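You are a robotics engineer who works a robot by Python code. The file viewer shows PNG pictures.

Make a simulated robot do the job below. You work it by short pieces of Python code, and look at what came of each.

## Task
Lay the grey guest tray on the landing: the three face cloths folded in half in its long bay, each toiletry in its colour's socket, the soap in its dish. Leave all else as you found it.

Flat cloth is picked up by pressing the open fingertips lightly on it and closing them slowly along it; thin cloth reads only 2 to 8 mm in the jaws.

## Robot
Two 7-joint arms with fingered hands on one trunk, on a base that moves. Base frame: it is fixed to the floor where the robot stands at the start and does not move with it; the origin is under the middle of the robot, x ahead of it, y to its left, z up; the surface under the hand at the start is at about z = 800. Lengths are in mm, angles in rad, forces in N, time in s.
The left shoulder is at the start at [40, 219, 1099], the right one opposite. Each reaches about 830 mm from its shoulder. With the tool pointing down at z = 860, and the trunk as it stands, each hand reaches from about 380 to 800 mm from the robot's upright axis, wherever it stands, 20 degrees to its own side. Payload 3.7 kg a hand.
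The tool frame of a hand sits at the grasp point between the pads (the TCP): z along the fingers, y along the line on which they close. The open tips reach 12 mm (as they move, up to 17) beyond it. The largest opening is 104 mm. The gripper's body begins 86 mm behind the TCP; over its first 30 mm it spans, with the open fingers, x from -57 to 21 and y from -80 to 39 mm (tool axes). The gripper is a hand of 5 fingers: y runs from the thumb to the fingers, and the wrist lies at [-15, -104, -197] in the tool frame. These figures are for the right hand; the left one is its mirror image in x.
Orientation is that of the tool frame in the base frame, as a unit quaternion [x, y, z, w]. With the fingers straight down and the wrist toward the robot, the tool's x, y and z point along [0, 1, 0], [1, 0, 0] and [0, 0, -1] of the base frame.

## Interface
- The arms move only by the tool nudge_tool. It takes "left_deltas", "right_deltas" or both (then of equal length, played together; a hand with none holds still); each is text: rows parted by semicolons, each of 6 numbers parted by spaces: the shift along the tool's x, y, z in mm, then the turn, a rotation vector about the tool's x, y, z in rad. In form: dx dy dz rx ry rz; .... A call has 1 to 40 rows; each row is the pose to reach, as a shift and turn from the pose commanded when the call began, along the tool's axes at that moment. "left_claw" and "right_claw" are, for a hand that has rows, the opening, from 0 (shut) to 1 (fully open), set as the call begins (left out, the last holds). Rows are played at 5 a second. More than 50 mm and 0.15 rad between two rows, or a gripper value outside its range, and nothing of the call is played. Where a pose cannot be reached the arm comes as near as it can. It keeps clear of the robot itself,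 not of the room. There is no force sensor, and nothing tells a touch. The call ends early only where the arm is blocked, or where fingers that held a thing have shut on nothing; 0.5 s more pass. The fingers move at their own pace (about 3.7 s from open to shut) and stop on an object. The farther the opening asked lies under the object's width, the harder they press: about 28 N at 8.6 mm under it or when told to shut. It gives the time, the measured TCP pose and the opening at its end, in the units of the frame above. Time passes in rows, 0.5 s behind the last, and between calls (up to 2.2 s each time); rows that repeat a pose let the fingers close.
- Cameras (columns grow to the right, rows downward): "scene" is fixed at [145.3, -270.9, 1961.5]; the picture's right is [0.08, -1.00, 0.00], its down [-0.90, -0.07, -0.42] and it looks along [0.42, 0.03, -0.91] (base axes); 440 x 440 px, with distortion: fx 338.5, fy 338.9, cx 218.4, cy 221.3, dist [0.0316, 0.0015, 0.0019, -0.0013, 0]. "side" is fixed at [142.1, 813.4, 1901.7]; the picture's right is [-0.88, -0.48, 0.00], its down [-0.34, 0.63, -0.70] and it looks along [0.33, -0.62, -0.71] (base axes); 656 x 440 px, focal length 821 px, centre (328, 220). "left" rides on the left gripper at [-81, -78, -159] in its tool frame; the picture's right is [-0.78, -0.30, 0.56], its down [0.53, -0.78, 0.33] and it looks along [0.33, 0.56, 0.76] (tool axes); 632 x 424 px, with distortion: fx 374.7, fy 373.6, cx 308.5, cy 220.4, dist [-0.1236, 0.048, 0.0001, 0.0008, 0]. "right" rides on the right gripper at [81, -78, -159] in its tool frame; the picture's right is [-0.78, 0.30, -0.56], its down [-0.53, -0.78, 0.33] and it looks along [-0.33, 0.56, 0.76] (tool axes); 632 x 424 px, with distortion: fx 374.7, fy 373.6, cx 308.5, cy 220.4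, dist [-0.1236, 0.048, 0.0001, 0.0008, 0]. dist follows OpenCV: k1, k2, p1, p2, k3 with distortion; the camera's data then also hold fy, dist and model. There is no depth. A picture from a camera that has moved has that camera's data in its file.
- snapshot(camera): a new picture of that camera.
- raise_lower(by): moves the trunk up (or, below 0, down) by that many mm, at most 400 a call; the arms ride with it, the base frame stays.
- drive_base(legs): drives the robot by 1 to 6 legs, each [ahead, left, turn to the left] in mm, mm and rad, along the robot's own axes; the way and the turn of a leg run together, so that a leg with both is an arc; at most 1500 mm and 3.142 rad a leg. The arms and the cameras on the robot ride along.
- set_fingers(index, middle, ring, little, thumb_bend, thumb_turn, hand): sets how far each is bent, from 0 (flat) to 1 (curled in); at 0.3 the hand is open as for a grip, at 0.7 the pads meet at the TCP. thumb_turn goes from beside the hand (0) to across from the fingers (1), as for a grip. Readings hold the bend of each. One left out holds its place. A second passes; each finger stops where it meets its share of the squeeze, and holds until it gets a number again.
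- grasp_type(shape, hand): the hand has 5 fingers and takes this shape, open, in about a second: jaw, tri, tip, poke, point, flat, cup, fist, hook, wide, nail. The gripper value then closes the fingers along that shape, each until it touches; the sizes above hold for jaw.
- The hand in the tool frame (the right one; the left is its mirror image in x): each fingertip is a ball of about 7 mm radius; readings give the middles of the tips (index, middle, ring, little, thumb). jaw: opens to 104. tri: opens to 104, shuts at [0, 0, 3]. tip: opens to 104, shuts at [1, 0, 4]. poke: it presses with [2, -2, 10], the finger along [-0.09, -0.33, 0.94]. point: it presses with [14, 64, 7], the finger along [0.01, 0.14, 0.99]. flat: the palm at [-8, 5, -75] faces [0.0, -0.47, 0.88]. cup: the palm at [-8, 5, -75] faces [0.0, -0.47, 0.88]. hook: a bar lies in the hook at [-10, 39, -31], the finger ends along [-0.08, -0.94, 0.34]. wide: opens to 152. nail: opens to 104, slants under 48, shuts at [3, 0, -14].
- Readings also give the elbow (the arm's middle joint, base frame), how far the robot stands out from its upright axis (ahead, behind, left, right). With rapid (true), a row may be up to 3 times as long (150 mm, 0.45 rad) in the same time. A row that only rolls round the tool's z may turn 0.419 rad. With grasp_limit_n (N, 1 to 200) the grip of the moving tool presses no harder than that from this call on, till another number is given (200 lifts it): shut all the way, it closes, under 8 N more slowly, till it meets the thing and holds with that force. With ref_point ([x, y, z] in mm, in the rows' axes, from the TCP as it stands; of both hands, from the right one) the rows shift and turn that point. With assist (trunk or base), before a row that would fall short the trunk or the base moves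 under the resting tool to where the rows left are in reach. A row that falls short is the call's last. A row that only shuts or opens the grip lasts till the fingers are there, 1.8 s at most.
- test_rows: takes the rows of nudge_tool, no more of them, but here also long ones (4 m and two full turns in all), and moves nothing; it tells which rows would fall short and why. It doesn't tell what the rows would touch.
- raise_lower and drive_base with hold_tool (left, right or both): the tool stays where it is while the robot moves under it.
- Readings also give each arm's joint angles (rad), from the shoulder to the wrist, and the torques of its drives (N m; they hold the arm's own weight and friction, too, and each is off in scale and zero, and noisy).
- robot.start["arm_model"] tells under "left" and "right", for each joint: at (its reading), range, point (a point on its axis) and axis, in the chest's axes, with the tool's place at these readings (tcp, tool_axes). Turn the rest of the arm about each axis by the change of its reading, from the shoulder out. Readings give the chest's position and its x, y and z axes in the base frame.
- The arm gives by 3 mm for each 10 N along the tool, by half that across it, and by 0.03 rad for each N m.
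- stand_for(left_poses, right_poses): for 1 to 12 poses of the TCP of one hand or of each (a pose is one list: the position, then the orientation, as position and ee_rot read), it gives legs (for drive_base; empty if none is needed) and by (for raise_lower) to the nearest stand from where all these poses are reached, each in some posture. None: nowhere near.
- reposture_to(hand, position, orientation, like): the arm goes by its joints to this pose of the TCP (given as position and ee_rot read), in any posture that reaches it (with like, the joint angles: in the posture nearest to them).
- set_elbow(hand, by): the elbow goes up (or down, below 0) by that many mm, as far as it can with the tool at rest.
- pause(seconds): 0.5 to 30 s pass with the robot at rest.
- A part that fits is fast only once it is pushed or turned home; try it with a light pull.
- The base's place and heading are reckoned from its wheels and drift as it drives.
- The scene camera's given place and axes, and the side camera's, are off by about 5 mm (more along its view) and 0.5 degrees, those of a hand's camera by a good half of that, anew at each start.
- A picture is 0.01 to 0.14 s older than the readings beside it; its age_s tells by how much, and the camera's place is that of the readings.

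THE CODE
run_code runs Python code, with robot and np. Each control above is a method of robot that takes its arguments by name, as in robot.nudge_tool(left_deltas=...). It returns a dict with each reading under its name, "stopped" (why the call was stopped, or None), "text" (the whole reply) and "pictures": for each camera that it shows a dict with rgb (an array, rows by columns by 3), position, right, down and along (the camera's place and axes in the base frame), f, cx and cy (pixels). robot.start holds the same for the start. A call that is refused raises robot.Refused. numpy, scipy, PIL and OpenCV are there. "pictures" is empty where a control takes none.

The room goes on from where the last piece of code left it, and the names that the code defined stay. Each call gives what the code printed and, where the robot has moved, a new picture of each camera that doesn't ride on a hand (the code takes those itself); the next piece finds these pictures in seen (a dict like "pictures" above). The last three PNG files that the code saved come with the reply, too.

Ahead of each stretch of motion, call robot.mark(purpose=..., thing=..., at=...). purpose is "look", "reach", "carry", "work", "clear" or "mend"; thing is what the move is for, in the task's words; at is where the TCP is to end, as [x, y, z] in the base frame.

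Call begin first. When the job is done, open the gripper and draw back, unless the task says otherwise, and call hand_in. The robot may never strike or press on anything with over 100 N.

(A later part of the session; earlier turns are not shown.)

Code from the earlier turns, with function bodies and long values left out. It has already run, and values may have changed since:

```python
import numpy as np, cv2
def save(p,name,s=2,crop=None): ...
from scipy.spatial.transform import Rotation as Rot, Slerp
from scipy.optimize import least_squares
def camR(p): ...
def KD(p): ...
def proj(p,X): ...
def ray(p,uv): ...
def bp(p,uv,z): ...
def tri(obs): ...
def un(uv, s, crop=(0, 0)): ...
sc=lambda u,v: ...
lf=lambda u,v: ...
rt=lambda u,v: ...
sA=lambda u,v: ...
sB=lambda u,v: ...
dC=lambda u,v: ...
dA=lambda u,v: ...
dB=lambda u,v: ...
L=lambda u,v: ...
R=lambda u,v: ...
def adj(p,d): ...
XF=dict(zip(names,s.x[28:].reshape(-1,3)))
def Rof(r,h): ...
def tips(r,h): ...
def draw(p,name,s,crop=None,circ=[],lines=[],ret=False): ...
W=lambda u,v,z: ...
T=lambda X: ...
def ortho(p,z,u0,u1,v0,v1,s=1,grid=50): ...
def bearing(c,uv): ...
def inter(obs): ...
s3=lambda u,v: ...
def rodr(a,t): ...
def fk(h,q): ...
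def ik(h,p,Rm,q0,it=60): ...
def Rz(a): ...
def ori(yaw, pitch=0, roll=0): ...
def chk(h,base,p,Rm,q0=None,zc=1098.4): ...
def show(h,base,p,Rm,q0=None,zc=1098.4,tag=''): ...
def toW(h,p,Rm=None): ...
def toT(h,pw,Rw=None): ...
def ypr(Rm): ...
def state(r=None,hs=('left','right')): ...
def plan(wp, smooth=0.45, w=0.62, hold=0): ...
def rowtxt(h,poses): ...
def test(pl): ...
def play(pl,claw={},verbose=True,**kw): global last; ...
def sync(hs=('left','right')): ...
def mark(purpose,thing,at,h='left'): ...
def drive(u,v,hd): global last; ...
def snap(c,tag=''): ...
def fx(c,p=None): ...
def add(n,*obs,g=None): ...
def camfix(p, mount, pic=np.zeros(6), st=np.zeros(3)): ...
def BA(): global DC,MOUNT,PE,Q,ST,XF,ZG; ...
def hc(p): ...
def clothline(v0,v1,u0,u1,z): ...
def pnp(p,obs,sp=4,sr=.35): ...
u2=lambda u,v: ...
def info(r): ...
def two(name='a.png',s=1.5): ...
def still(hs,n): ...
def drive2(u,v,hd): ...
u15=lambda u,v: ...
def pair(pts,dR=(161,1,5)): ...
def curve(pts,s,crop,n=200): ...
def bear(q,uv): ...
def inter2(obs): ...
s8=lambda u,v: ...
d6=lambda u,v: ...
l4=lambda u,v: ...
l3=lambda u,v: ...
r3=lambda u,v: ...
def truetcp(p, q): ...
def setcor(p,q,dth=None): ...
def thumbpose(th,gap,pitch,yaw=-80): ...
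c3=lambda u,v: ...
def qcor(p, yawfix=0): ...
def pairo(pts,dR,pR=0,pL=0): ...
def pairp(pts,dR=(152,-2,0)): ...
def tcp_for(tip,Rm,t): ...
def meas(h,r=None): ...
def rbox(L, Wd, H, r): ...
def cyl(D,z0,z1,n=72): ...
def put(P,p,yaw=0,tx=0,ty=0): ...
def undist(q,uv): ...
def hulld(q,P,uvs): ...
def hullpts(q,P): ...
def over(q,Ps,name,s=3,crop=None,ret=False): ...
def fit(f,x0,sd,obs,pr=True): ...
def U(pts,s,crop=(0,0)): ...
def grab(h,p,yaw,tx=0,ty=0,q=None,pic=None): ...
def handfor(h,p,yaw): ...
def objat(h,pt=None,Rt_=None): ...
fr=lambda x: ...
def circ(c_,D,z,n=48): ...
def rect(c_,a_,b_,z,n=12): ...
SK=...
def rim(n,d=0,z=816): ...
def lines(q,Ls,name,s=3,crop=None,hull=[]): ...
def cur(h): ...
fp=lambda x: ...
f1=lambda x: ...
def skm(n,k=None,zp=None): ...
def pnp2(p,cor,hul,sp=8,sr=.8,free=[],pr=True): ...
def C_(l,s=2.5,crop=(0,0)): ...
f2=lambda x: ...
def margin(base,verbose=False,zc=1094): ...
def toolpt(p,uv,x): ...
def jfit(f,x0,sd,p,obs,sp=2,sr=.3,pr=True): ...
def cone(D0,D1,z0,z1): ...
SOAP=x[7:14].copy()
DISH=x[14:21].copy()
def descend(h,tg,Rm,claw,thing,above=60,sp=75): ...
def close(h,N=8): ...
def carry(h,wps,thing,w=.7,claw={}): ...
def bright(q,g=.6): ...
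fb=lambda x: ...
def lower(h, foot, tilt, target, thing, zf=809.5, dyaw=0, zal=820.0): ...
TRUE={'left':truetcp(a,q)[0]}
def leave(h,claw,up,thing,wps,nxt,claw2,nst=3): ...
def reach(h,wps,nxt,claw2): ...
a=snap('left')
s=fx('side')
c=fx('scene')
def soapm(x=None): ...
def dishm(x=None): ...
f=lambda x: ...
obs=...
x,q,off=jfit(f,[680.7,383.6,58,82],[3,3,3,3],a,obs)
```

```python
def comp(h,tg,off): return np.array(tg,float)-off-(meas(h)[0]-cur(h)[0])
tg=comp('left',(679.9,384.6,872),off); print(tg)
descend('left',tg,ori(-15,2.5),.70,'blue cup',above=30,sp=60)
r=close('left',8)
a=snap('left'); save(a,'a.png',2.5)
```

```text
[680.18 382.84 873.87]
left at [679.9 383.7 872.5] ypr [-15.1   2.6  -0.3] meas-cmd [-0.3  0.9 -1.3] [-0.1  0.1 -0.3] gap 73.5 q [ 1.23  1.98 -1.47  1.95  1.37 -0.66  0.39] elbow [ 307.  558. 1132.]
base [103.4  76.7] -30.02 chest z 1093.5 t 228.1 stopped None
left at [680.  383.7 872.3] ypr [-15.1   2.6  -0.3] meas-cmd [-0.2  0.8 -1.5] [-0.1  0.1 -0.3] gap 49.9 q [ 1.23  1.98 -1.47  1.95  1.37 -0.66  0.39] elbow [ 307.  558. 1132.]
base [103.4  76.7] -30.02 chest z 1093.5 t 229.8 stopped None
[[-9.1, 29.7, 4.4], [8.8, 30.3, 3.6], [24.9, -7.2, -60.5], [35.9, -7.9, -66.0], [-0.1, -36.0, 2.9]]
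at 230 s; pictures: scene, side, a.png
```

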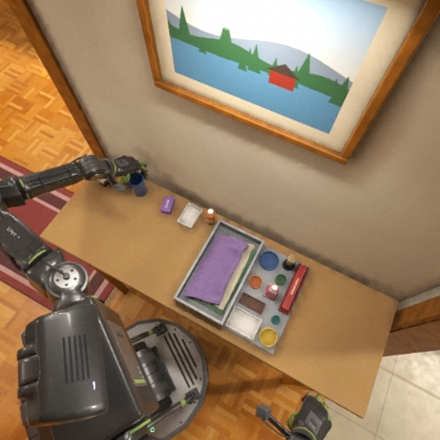

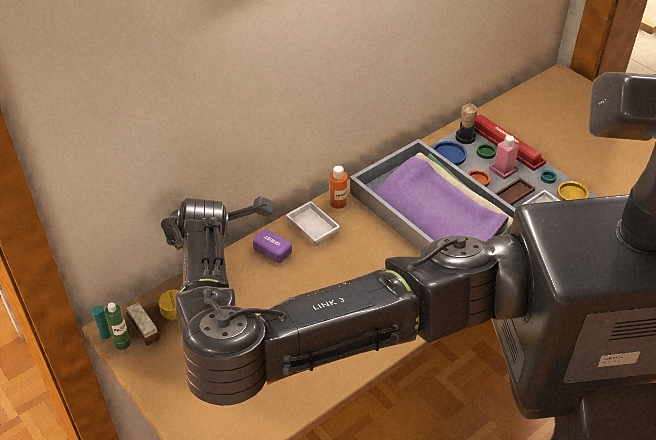

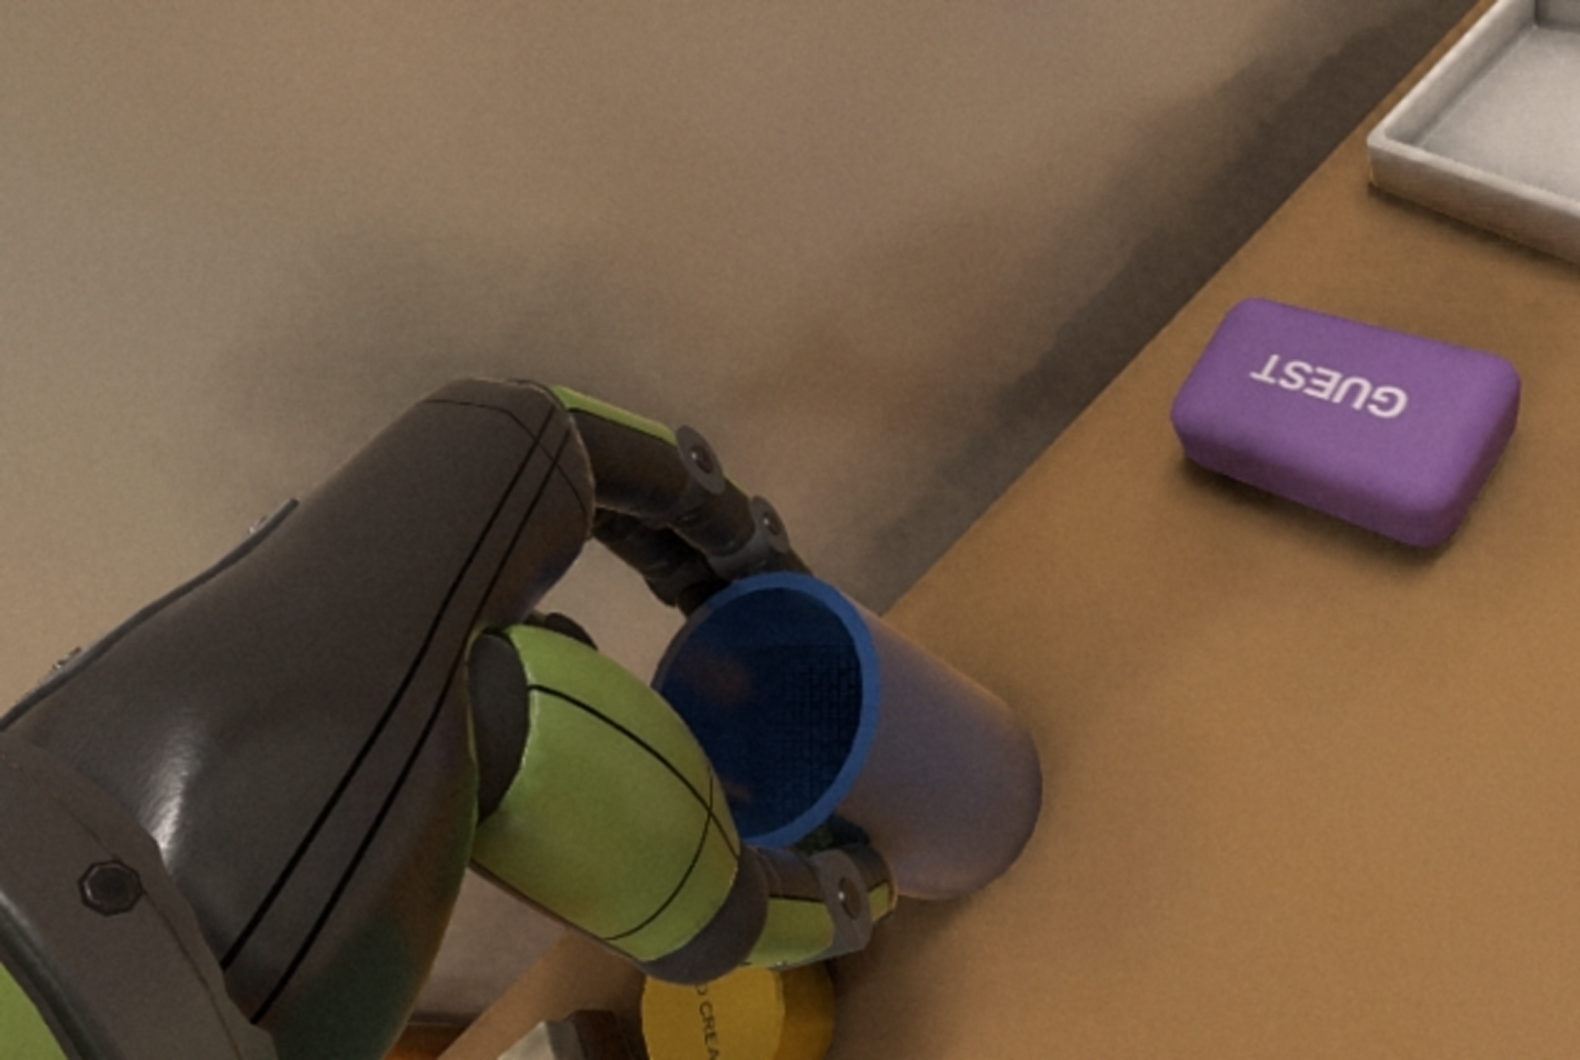

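```python
p0,R0=cur('left'); Rh=ori(-20,2.5)
r=carry('left',[(p0+[-4,-2,45],None,100),((632,250,952),None,200),((630,-60,955),Rh,235),((654,-178,945),Rh,170),((655,-179,901),Rh,70)],'blue cup')
a=snap('left'); save(bright(a,.75),'a.png',2.5); s=fx('side'); save(bright(s,.8),'s.png',10,(400,90,530,200))
```

```text
left at [ 653.6 -180.   900.9] ypr [-20.2   2.3  -0. ] meas-cmd [-1.4 -1.  -0.1] [-0.2 -0.2 -0. ] gap 49.4 q [ 1.39  0.36 -1.31  1.49  0.73 -1.53  1.24] elbow [ 552.  179. 1043.]
base [103.4  76.7] -30.02 chest z 1092.3 t 234.7 stopped None
at 235 s; pictures: scene, side, a.png, s.png
```

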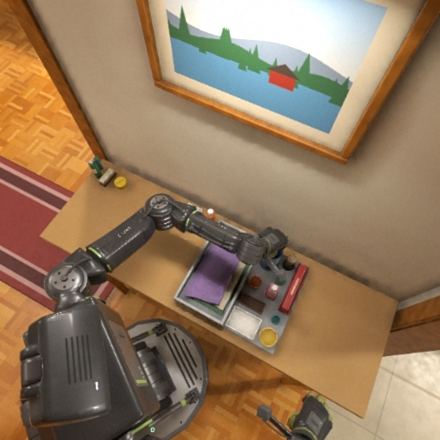

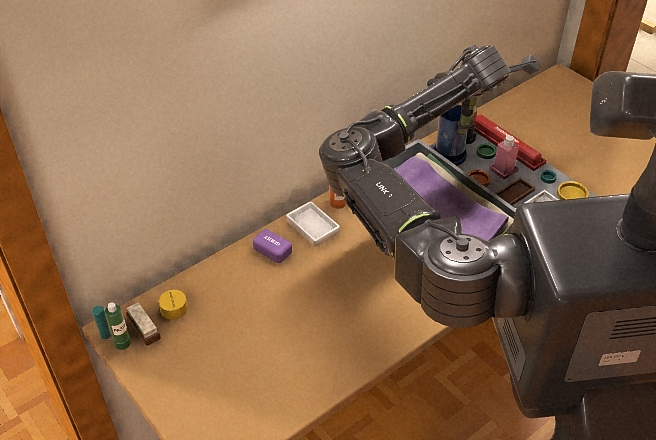

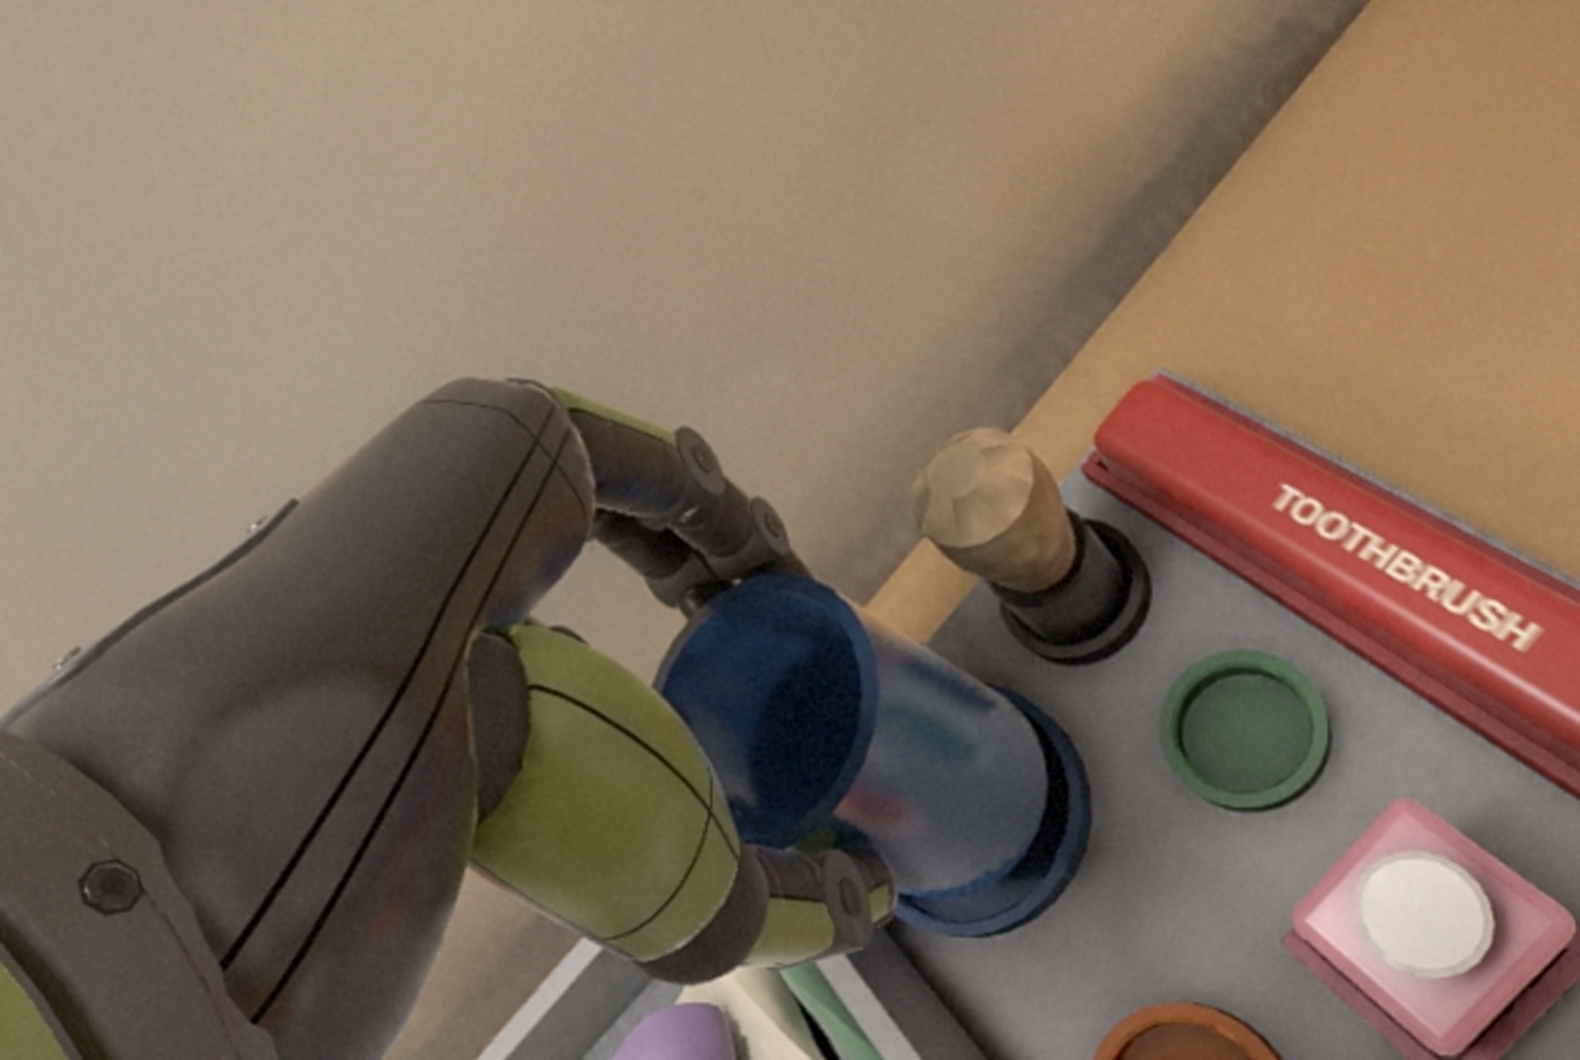

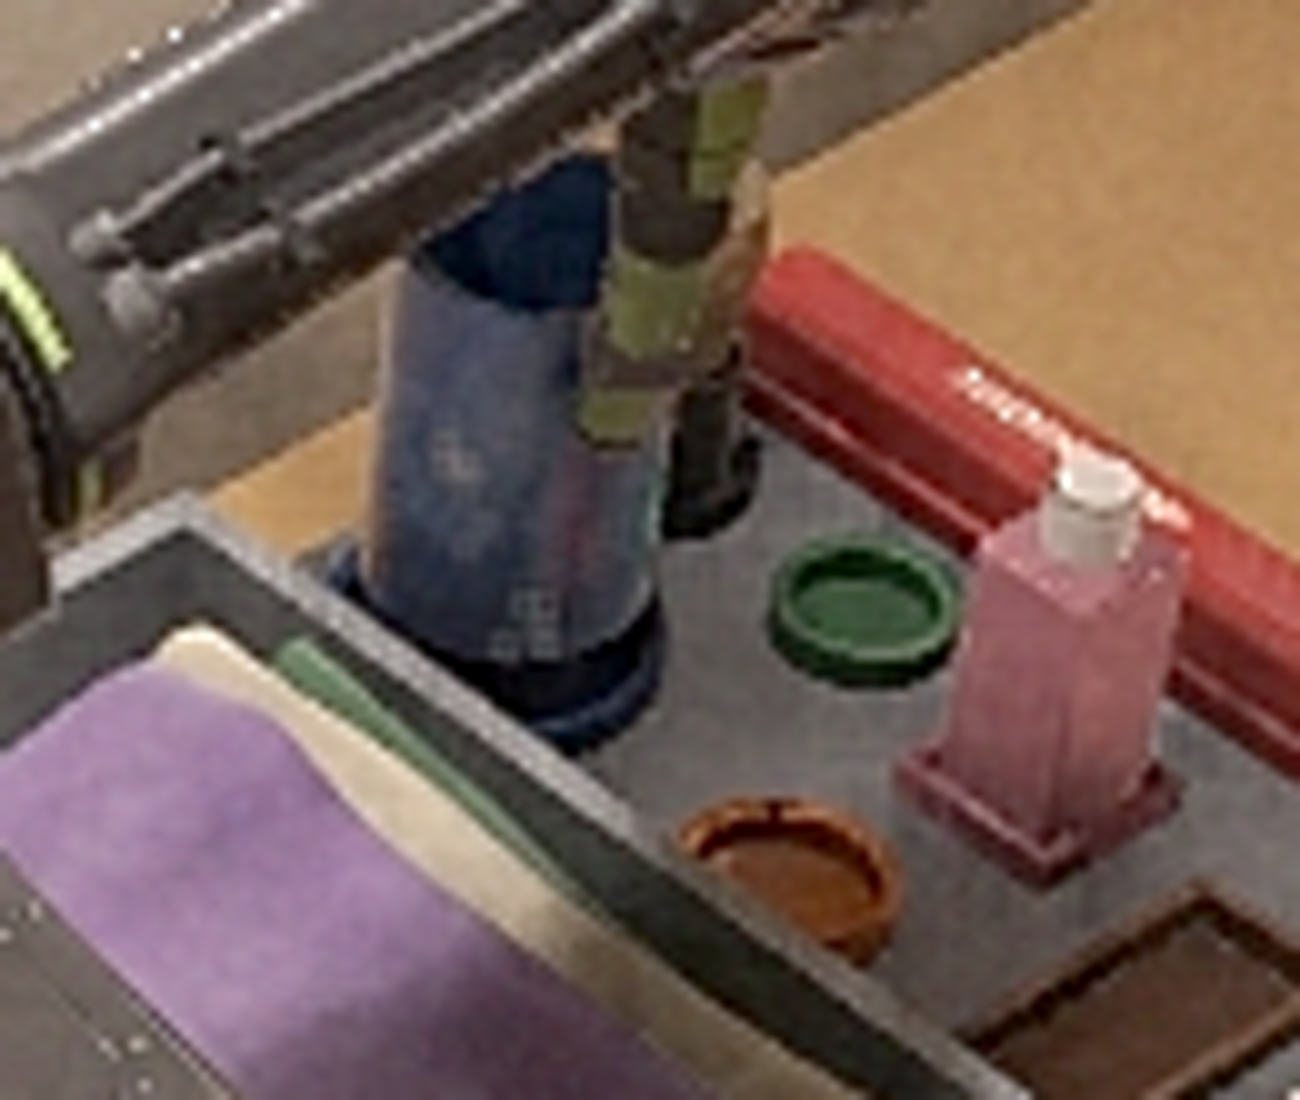

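```python
cor=C_([('srFR',(1158,375)),('srFL',(1083,467)),('spFL',(1283,941))])
hul={'green':U([(1245,650),(1305,673),(1331,735),(1305,790),(1248,812),(1185,785),(1160,728),(1188,672)],2.5),'blue':U([(1020,694),(1065,732),(1092,805),(1065,885),(1020,923),(965,937),(915,925)],2.5),'black':U([(1100,520),(1135,545),(1152,592),(1130,640),(1075,665),(1025,645),(1002,610)],2.5),'orange':U([(1185,1002),(1125,1020),(1245,1020),(1275,1052)],2.5)}
q,K=pnp2(a,cor,hul,sp=20,sr=2); TRUE['left']=truetcp(a,q)[0]
o1=U([(785,573),(730,585),(680,635),(656,685),(850,600),(930,650),(1005,702),(1040,745),(1046,790),(1020,860),(970,893),(920,897)],2.5)
o3=U([(877,690),(860,770),(810,830),(862,625)],2.5)
o2=U([(395,290),(378,430),(362,570),(400,625),(500,662),(590,650),(650,600),(665,500)],10,(400,90))
fb=lambda x:[put(cyl(57.7,0,85.4),x[:3],0,x[3],x[4]),put(cyl(57.7,85.4,85.4),x[:3],0,x[3],x[4])]
xb=fit(fb,[652,-178,TRUE['left'][2]-72.3,0,0],[4,4,1,4,4],[(q,0,o1),(q,1,o3),(s,0,o2)])
lines(bright(q),[rim(n,d) for n in SK for d in (0,4)],'a.png',5,(250,160,560,424),fb(xb))
```

```text
true [ 655.1 -177.4  898.4] [-20.6   2.7  -1.8] true-meas [ 1.5  2.6 -2.5] [-0.4  0.5 -1.8] res [ 0.3 -0.3 -1.1  1.1 -1.   1.2 -0.   0.  -1.2 -1.9 -0.4  0.6  0.3 -0.7  0.1  0.   0.9 -0.3 -0.6  0.4 -0.1  0.1  0.1  0.1 -0.1  0.3  0.1 -0.3 -0.8 -2.1  0.2
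 -1.1] {}
fit [ 653.1 -180.4  827.1   -1.9    1.3] sd [0.4 0.3 0.8 0.2 0.3] res [-0.   0.7 -1.  -1.6 -0.1  0.2 -1.1  0.1 -0.3 -0.1 -0.7  0.3 -0.3  0.5 -0.4 -0.5 -1.6 -0.8 -0.2 -0.9 -0.6 -0.3  0.4  0.7]
at 235 s; pictures: a.png
```

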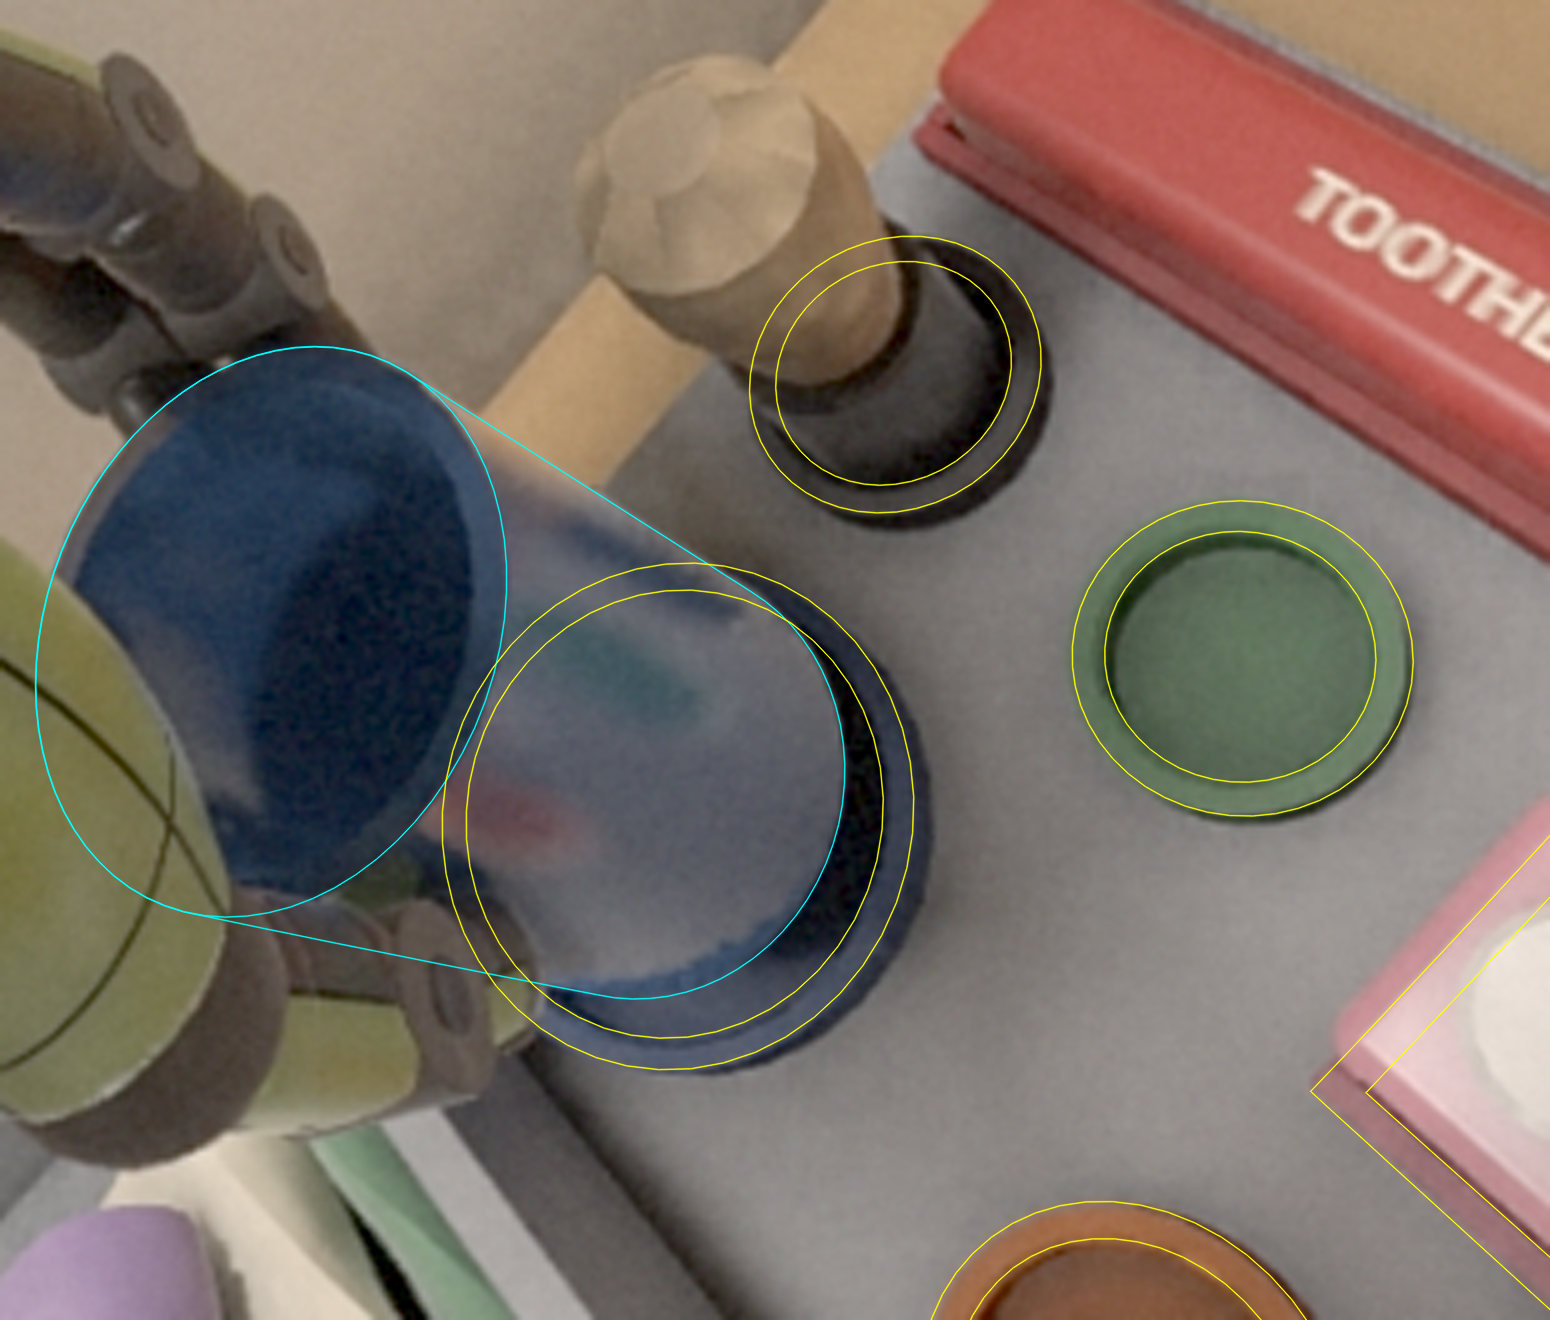

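```python
def pnp3(p,cor,hul,sp=3,sr=.4,pr=True):
    q0=qcor(p)
    def cam(y):
        q=dict(q0); A=Rot.from_rotvec(np.radians(y[3:])).as_matrix(); q['position']=q0['position']+y[:3]
        for k in ('right','down','along'): q[k]=A@q0[k]
        return q
    def res(x):
        q=cam(x); return np.concatenate([x/[sp,sp,sp,sr,sr,sr]]+[(proj(q,XF[n])-uv)/1.1 for n,uv in cor]+[hulld(q,skm(n),uvs)/1.1 for n,uvs in hul.items()])
    s_=least_squares(res,np.zeros(6)); q=cam(s_.x); pt,Rt_=truetcp(p,q); pm,Rm=meas(p['cam'],p['r']); TRUE[p['cam']]=pt
    if pr: print('true',pt.round(1),'true-meas',(pt-pm).round(1),(ypr(Rt_)-ypr(Rm)).round(1),'res',(s_.fun[6:]*1.1).round(1))
    return q
q=pnp3(a,cor,hul)
xb=fit(fb,[652,-178,TRUE['left'][2]-72.3,0,0],[4,4,1,4,4],[(q,0,o1),(q,1,o3),(s,0,o2)])
```

```text
true [ 654.5 -180.   900.5] true-meas [ 0.8  0.1 -0.4] [-0.3  0.2 -0.1] res [-0.1 -1.3 -1.3  0.9 -1.5  1.6  0.1  0.3 -1.  -1.8 -0.5  0.2  0.1 -0.6  0.3 -0.3  0.3 -0.9 -1.   0.7  0.5  0.1  0.2 -0.  -0.2  0.2  0.1 -0.1 -0.9 -1.9  0.1
 -1. ]
fit [ 653.1 -180.7  828.2   -0.2    1.2] sd [0.3 0.3 0.6 0.2 0.2] res [ 0.2  1.1 -0.5 -1.1 -0.1  0.4 -0.9  0.1 -0.2 -0.1 -0.7  0.4 -0.4  0.6 -0.1 -0.6 -0.7 -0.3  0.  -0.1  0.1  0.1  0.4  0.4]
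at 235 s; pictures: none, as the robot has not moved
```

```python
lower('left',xb[:3],(-.2,1),SK['blue'],'blue cup',zf=808.5)
a=snap('left'); save(bright(a),'a.png',5,(250,200,480,400)); s=fx('side'); save(bright(s),'s.png',14,(420,100,490,175))
```

```text
left at [ 650.7 -175.4  881.5] ypr [-20.3   3.4   0.5] meas-cmd [-2.1  1.5  0.3] [-0.3 -0.  -0. ] gap 49.7 q [ 1.35  0.37 -1.33  1.53  0.68 -1.52  1.27] elbow [ 551.  185. 1031.]
base [103.4  76.7] -30.02 chest z 1092.3 t 236.6 stopped None
foot z about 808.8
at 237 s; pictures: scene, side, a.png, s.png
```

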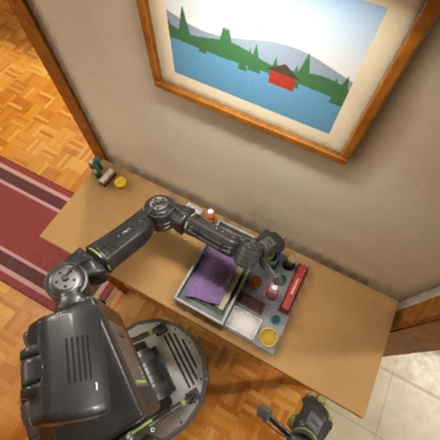

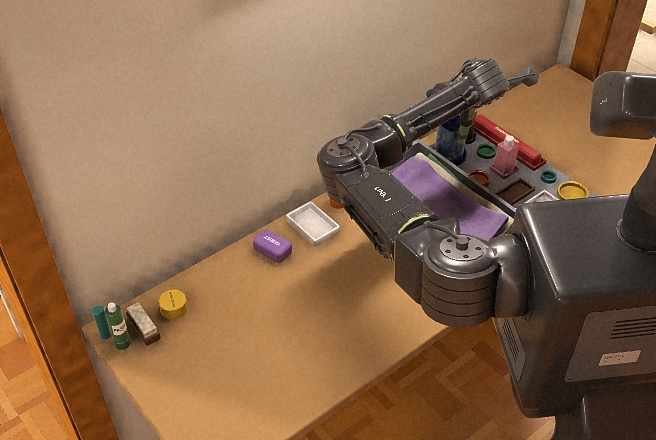

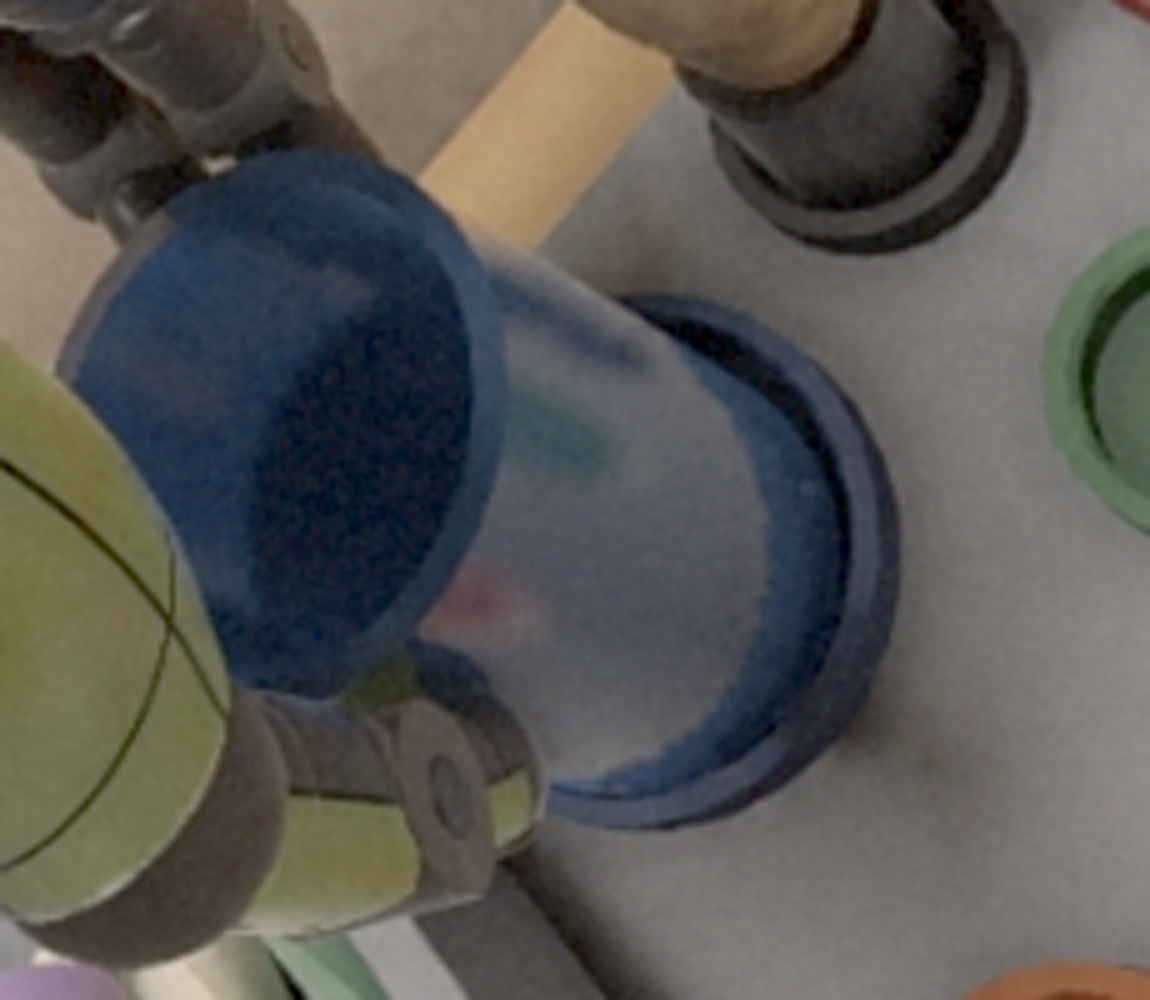

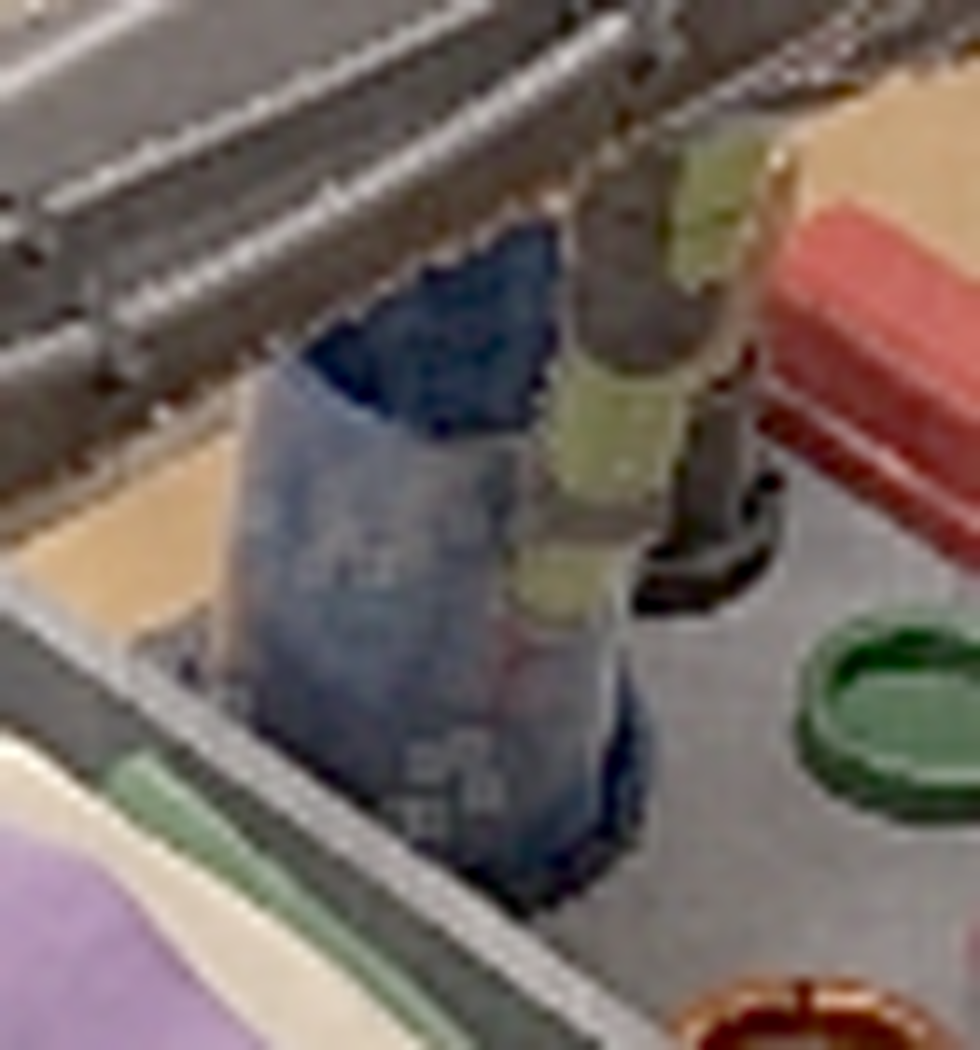

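```python
leave('left',.68,40,'blue cup',[((640,-80,935),None,180),((640,330,925),ori(-8,1),240),((661,456,868),ori(-5,0),150)],'yellow tin',.64)
a=snap('left'); save(a,'a.png',2.5); s=fx('side'); save(s,'s.png',9,(420,90,560,190)); c=fx('scene'); save(c,'c.png',12,(70,130,170,210))
```

```text
left at [660.1 458.7 867.5] ypr [-5.4 -0.2 -0.1] meas-cmd [-0.9  2.7 -0.5] [-0.4 -0.2 -0.1] gap 67.7 q [ 1.2   2.09 -1.51  1.87  1.45 -0.66  0.36] elbow [ 277.  561. 1146.]
base [103.4  76.7] -30.02 chest z 1093.4 t 243.2 stopped None
at 243 s; pictures: scene, side, a.png, s.png, c.png
```

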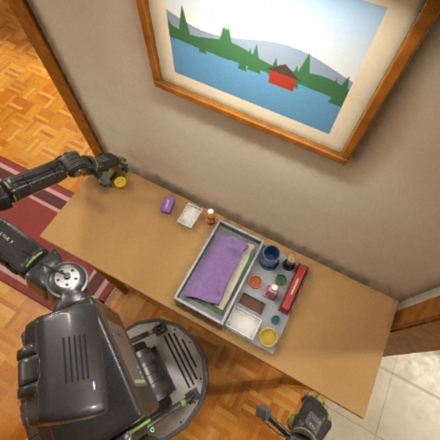

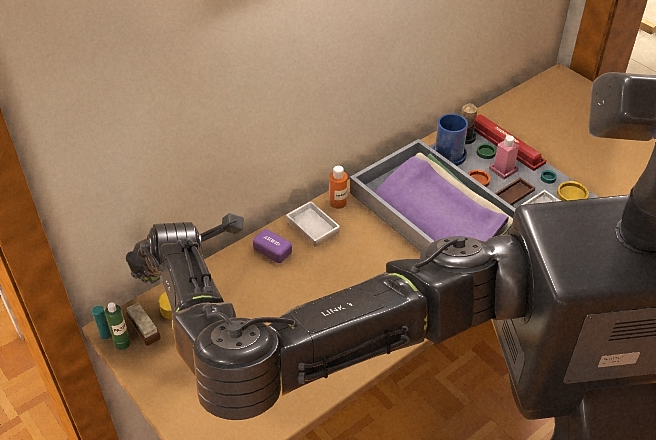

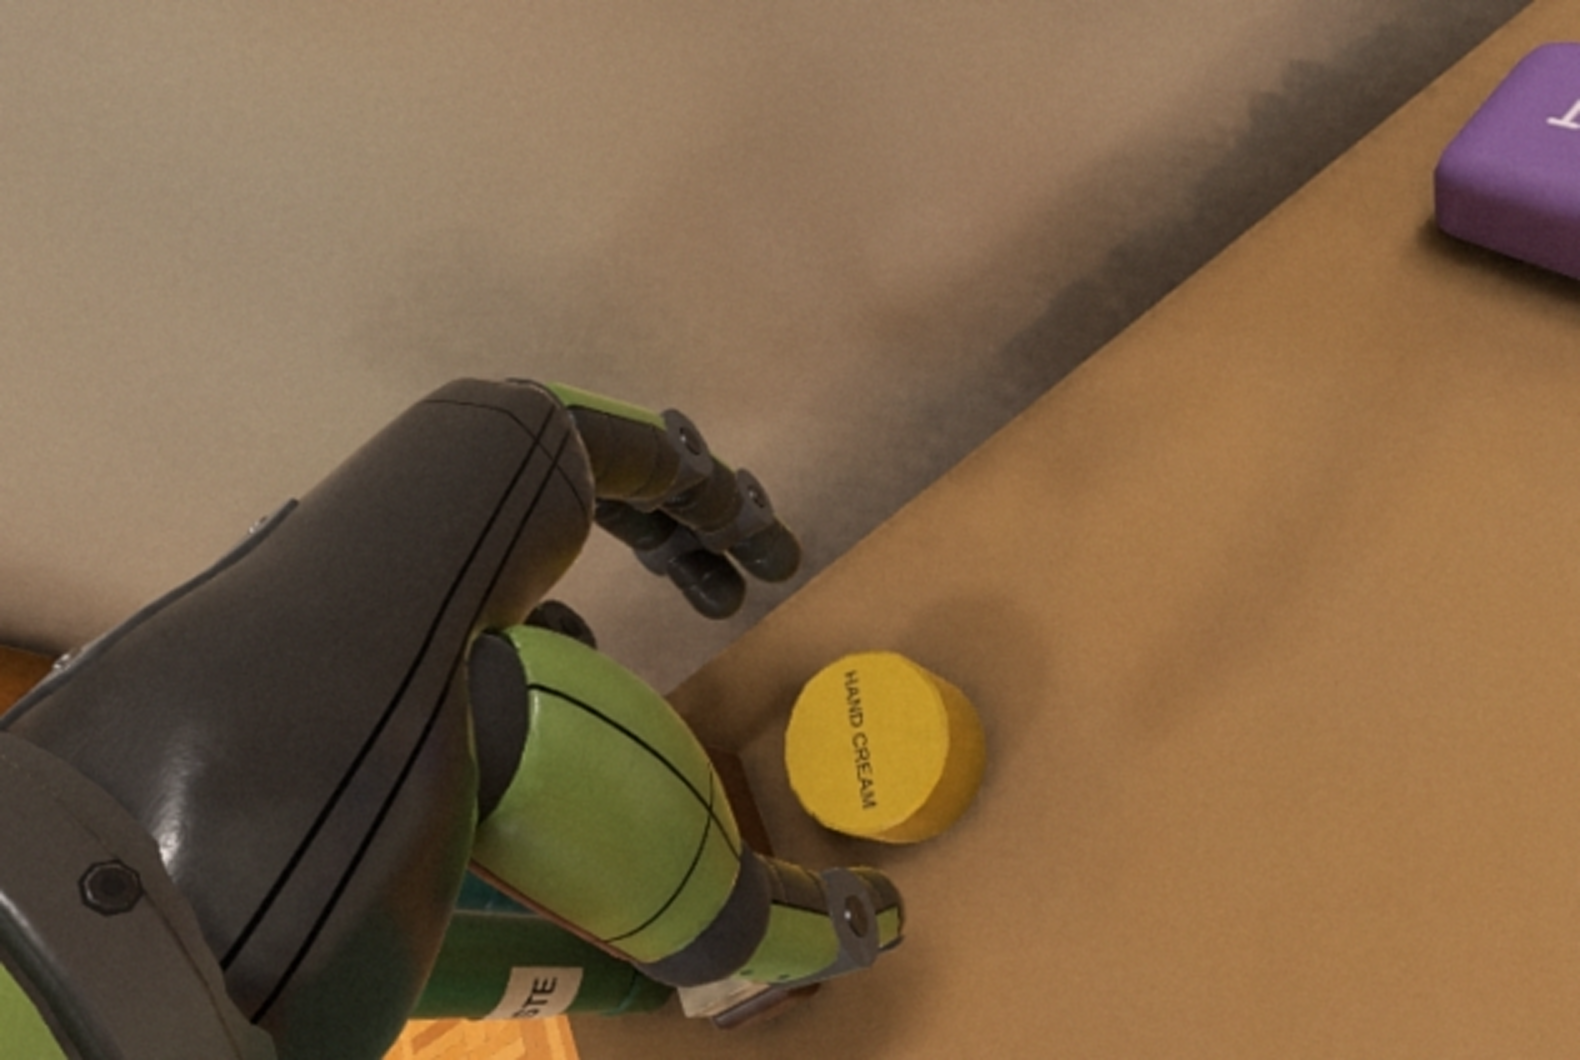

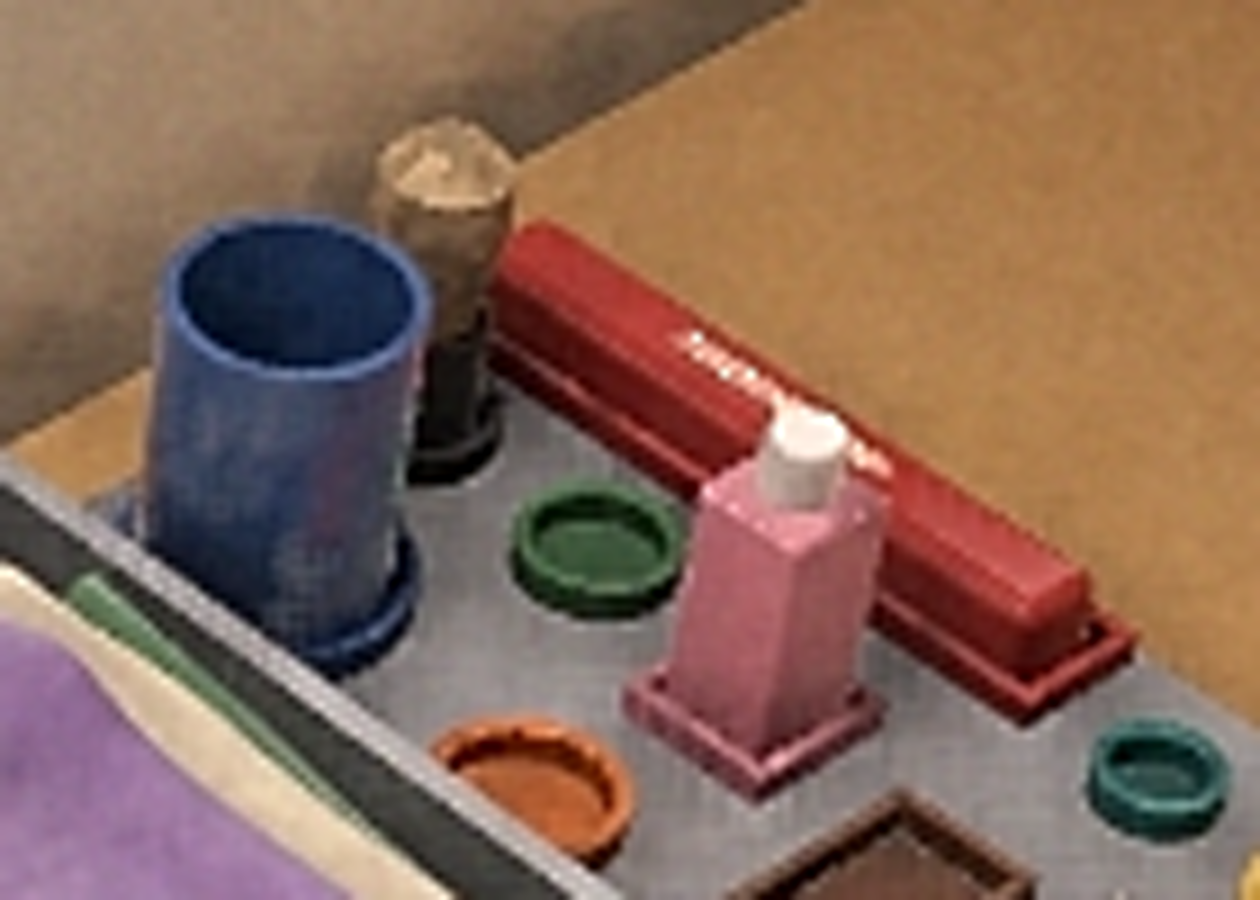

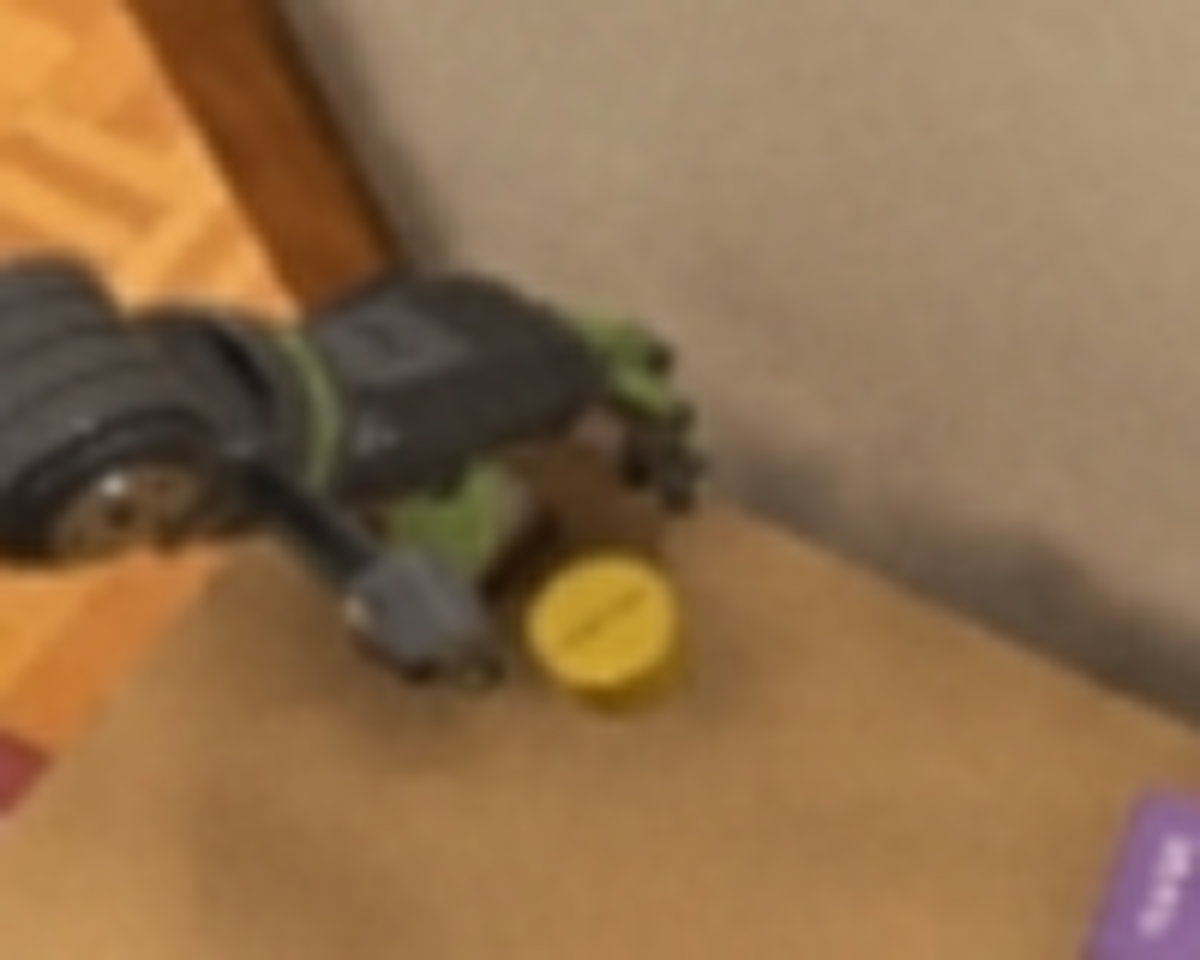

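```python
f=lambda x:[put(cyl(x[2],0,x[3]),(x[0],x[1],799)),soapm(),put(cyl(x[2],x[3],x[3]),(x[0],x[1],799))]
obs=[(None,0,U([(875,651),(830,665),(797,700),(784,745),(800,795),(830,827),(905,843),(960,815),(986,755),(970,703),(935,674)],2.5)),
(None,2,U([(948,730),(940,780),(908,820),(928,680)],2.5)),
(None,1,U([(1555,42),(1480,115),(1437,170),(1436,220),(1500,252),(1570,278)],2.5)),
(c,0,U([(610,556),(550,580),(528,630),(560,690),(620,715),(688,660),(675,590)],12,(70,130)))]
x,q,off=jfit(f,[667.6,460.8,48,22],[2,2,3,3],a,obs)
over(q,f(x),'a.png',3,(260,0,632,424)); TIN=x
```

```text
fit [667.7 462.4  46.6  22.9] 
true-meas [ 0.8  0.2 -0.8] [-0.2 -0.1  0.2] res [ 0.  -0.1  0.3  0.5 -1.1 -0.3  0.2 -0.3  0.5 -0.1  0.  -0.1  0.3  0.3 -0.7  0.6 -0.5  0.   0.4 -0.5  0.4  0.2  0.2  0.1 -0.4 -0.4 -0.4  0.4]
at 243 s; pictures: a.png
```

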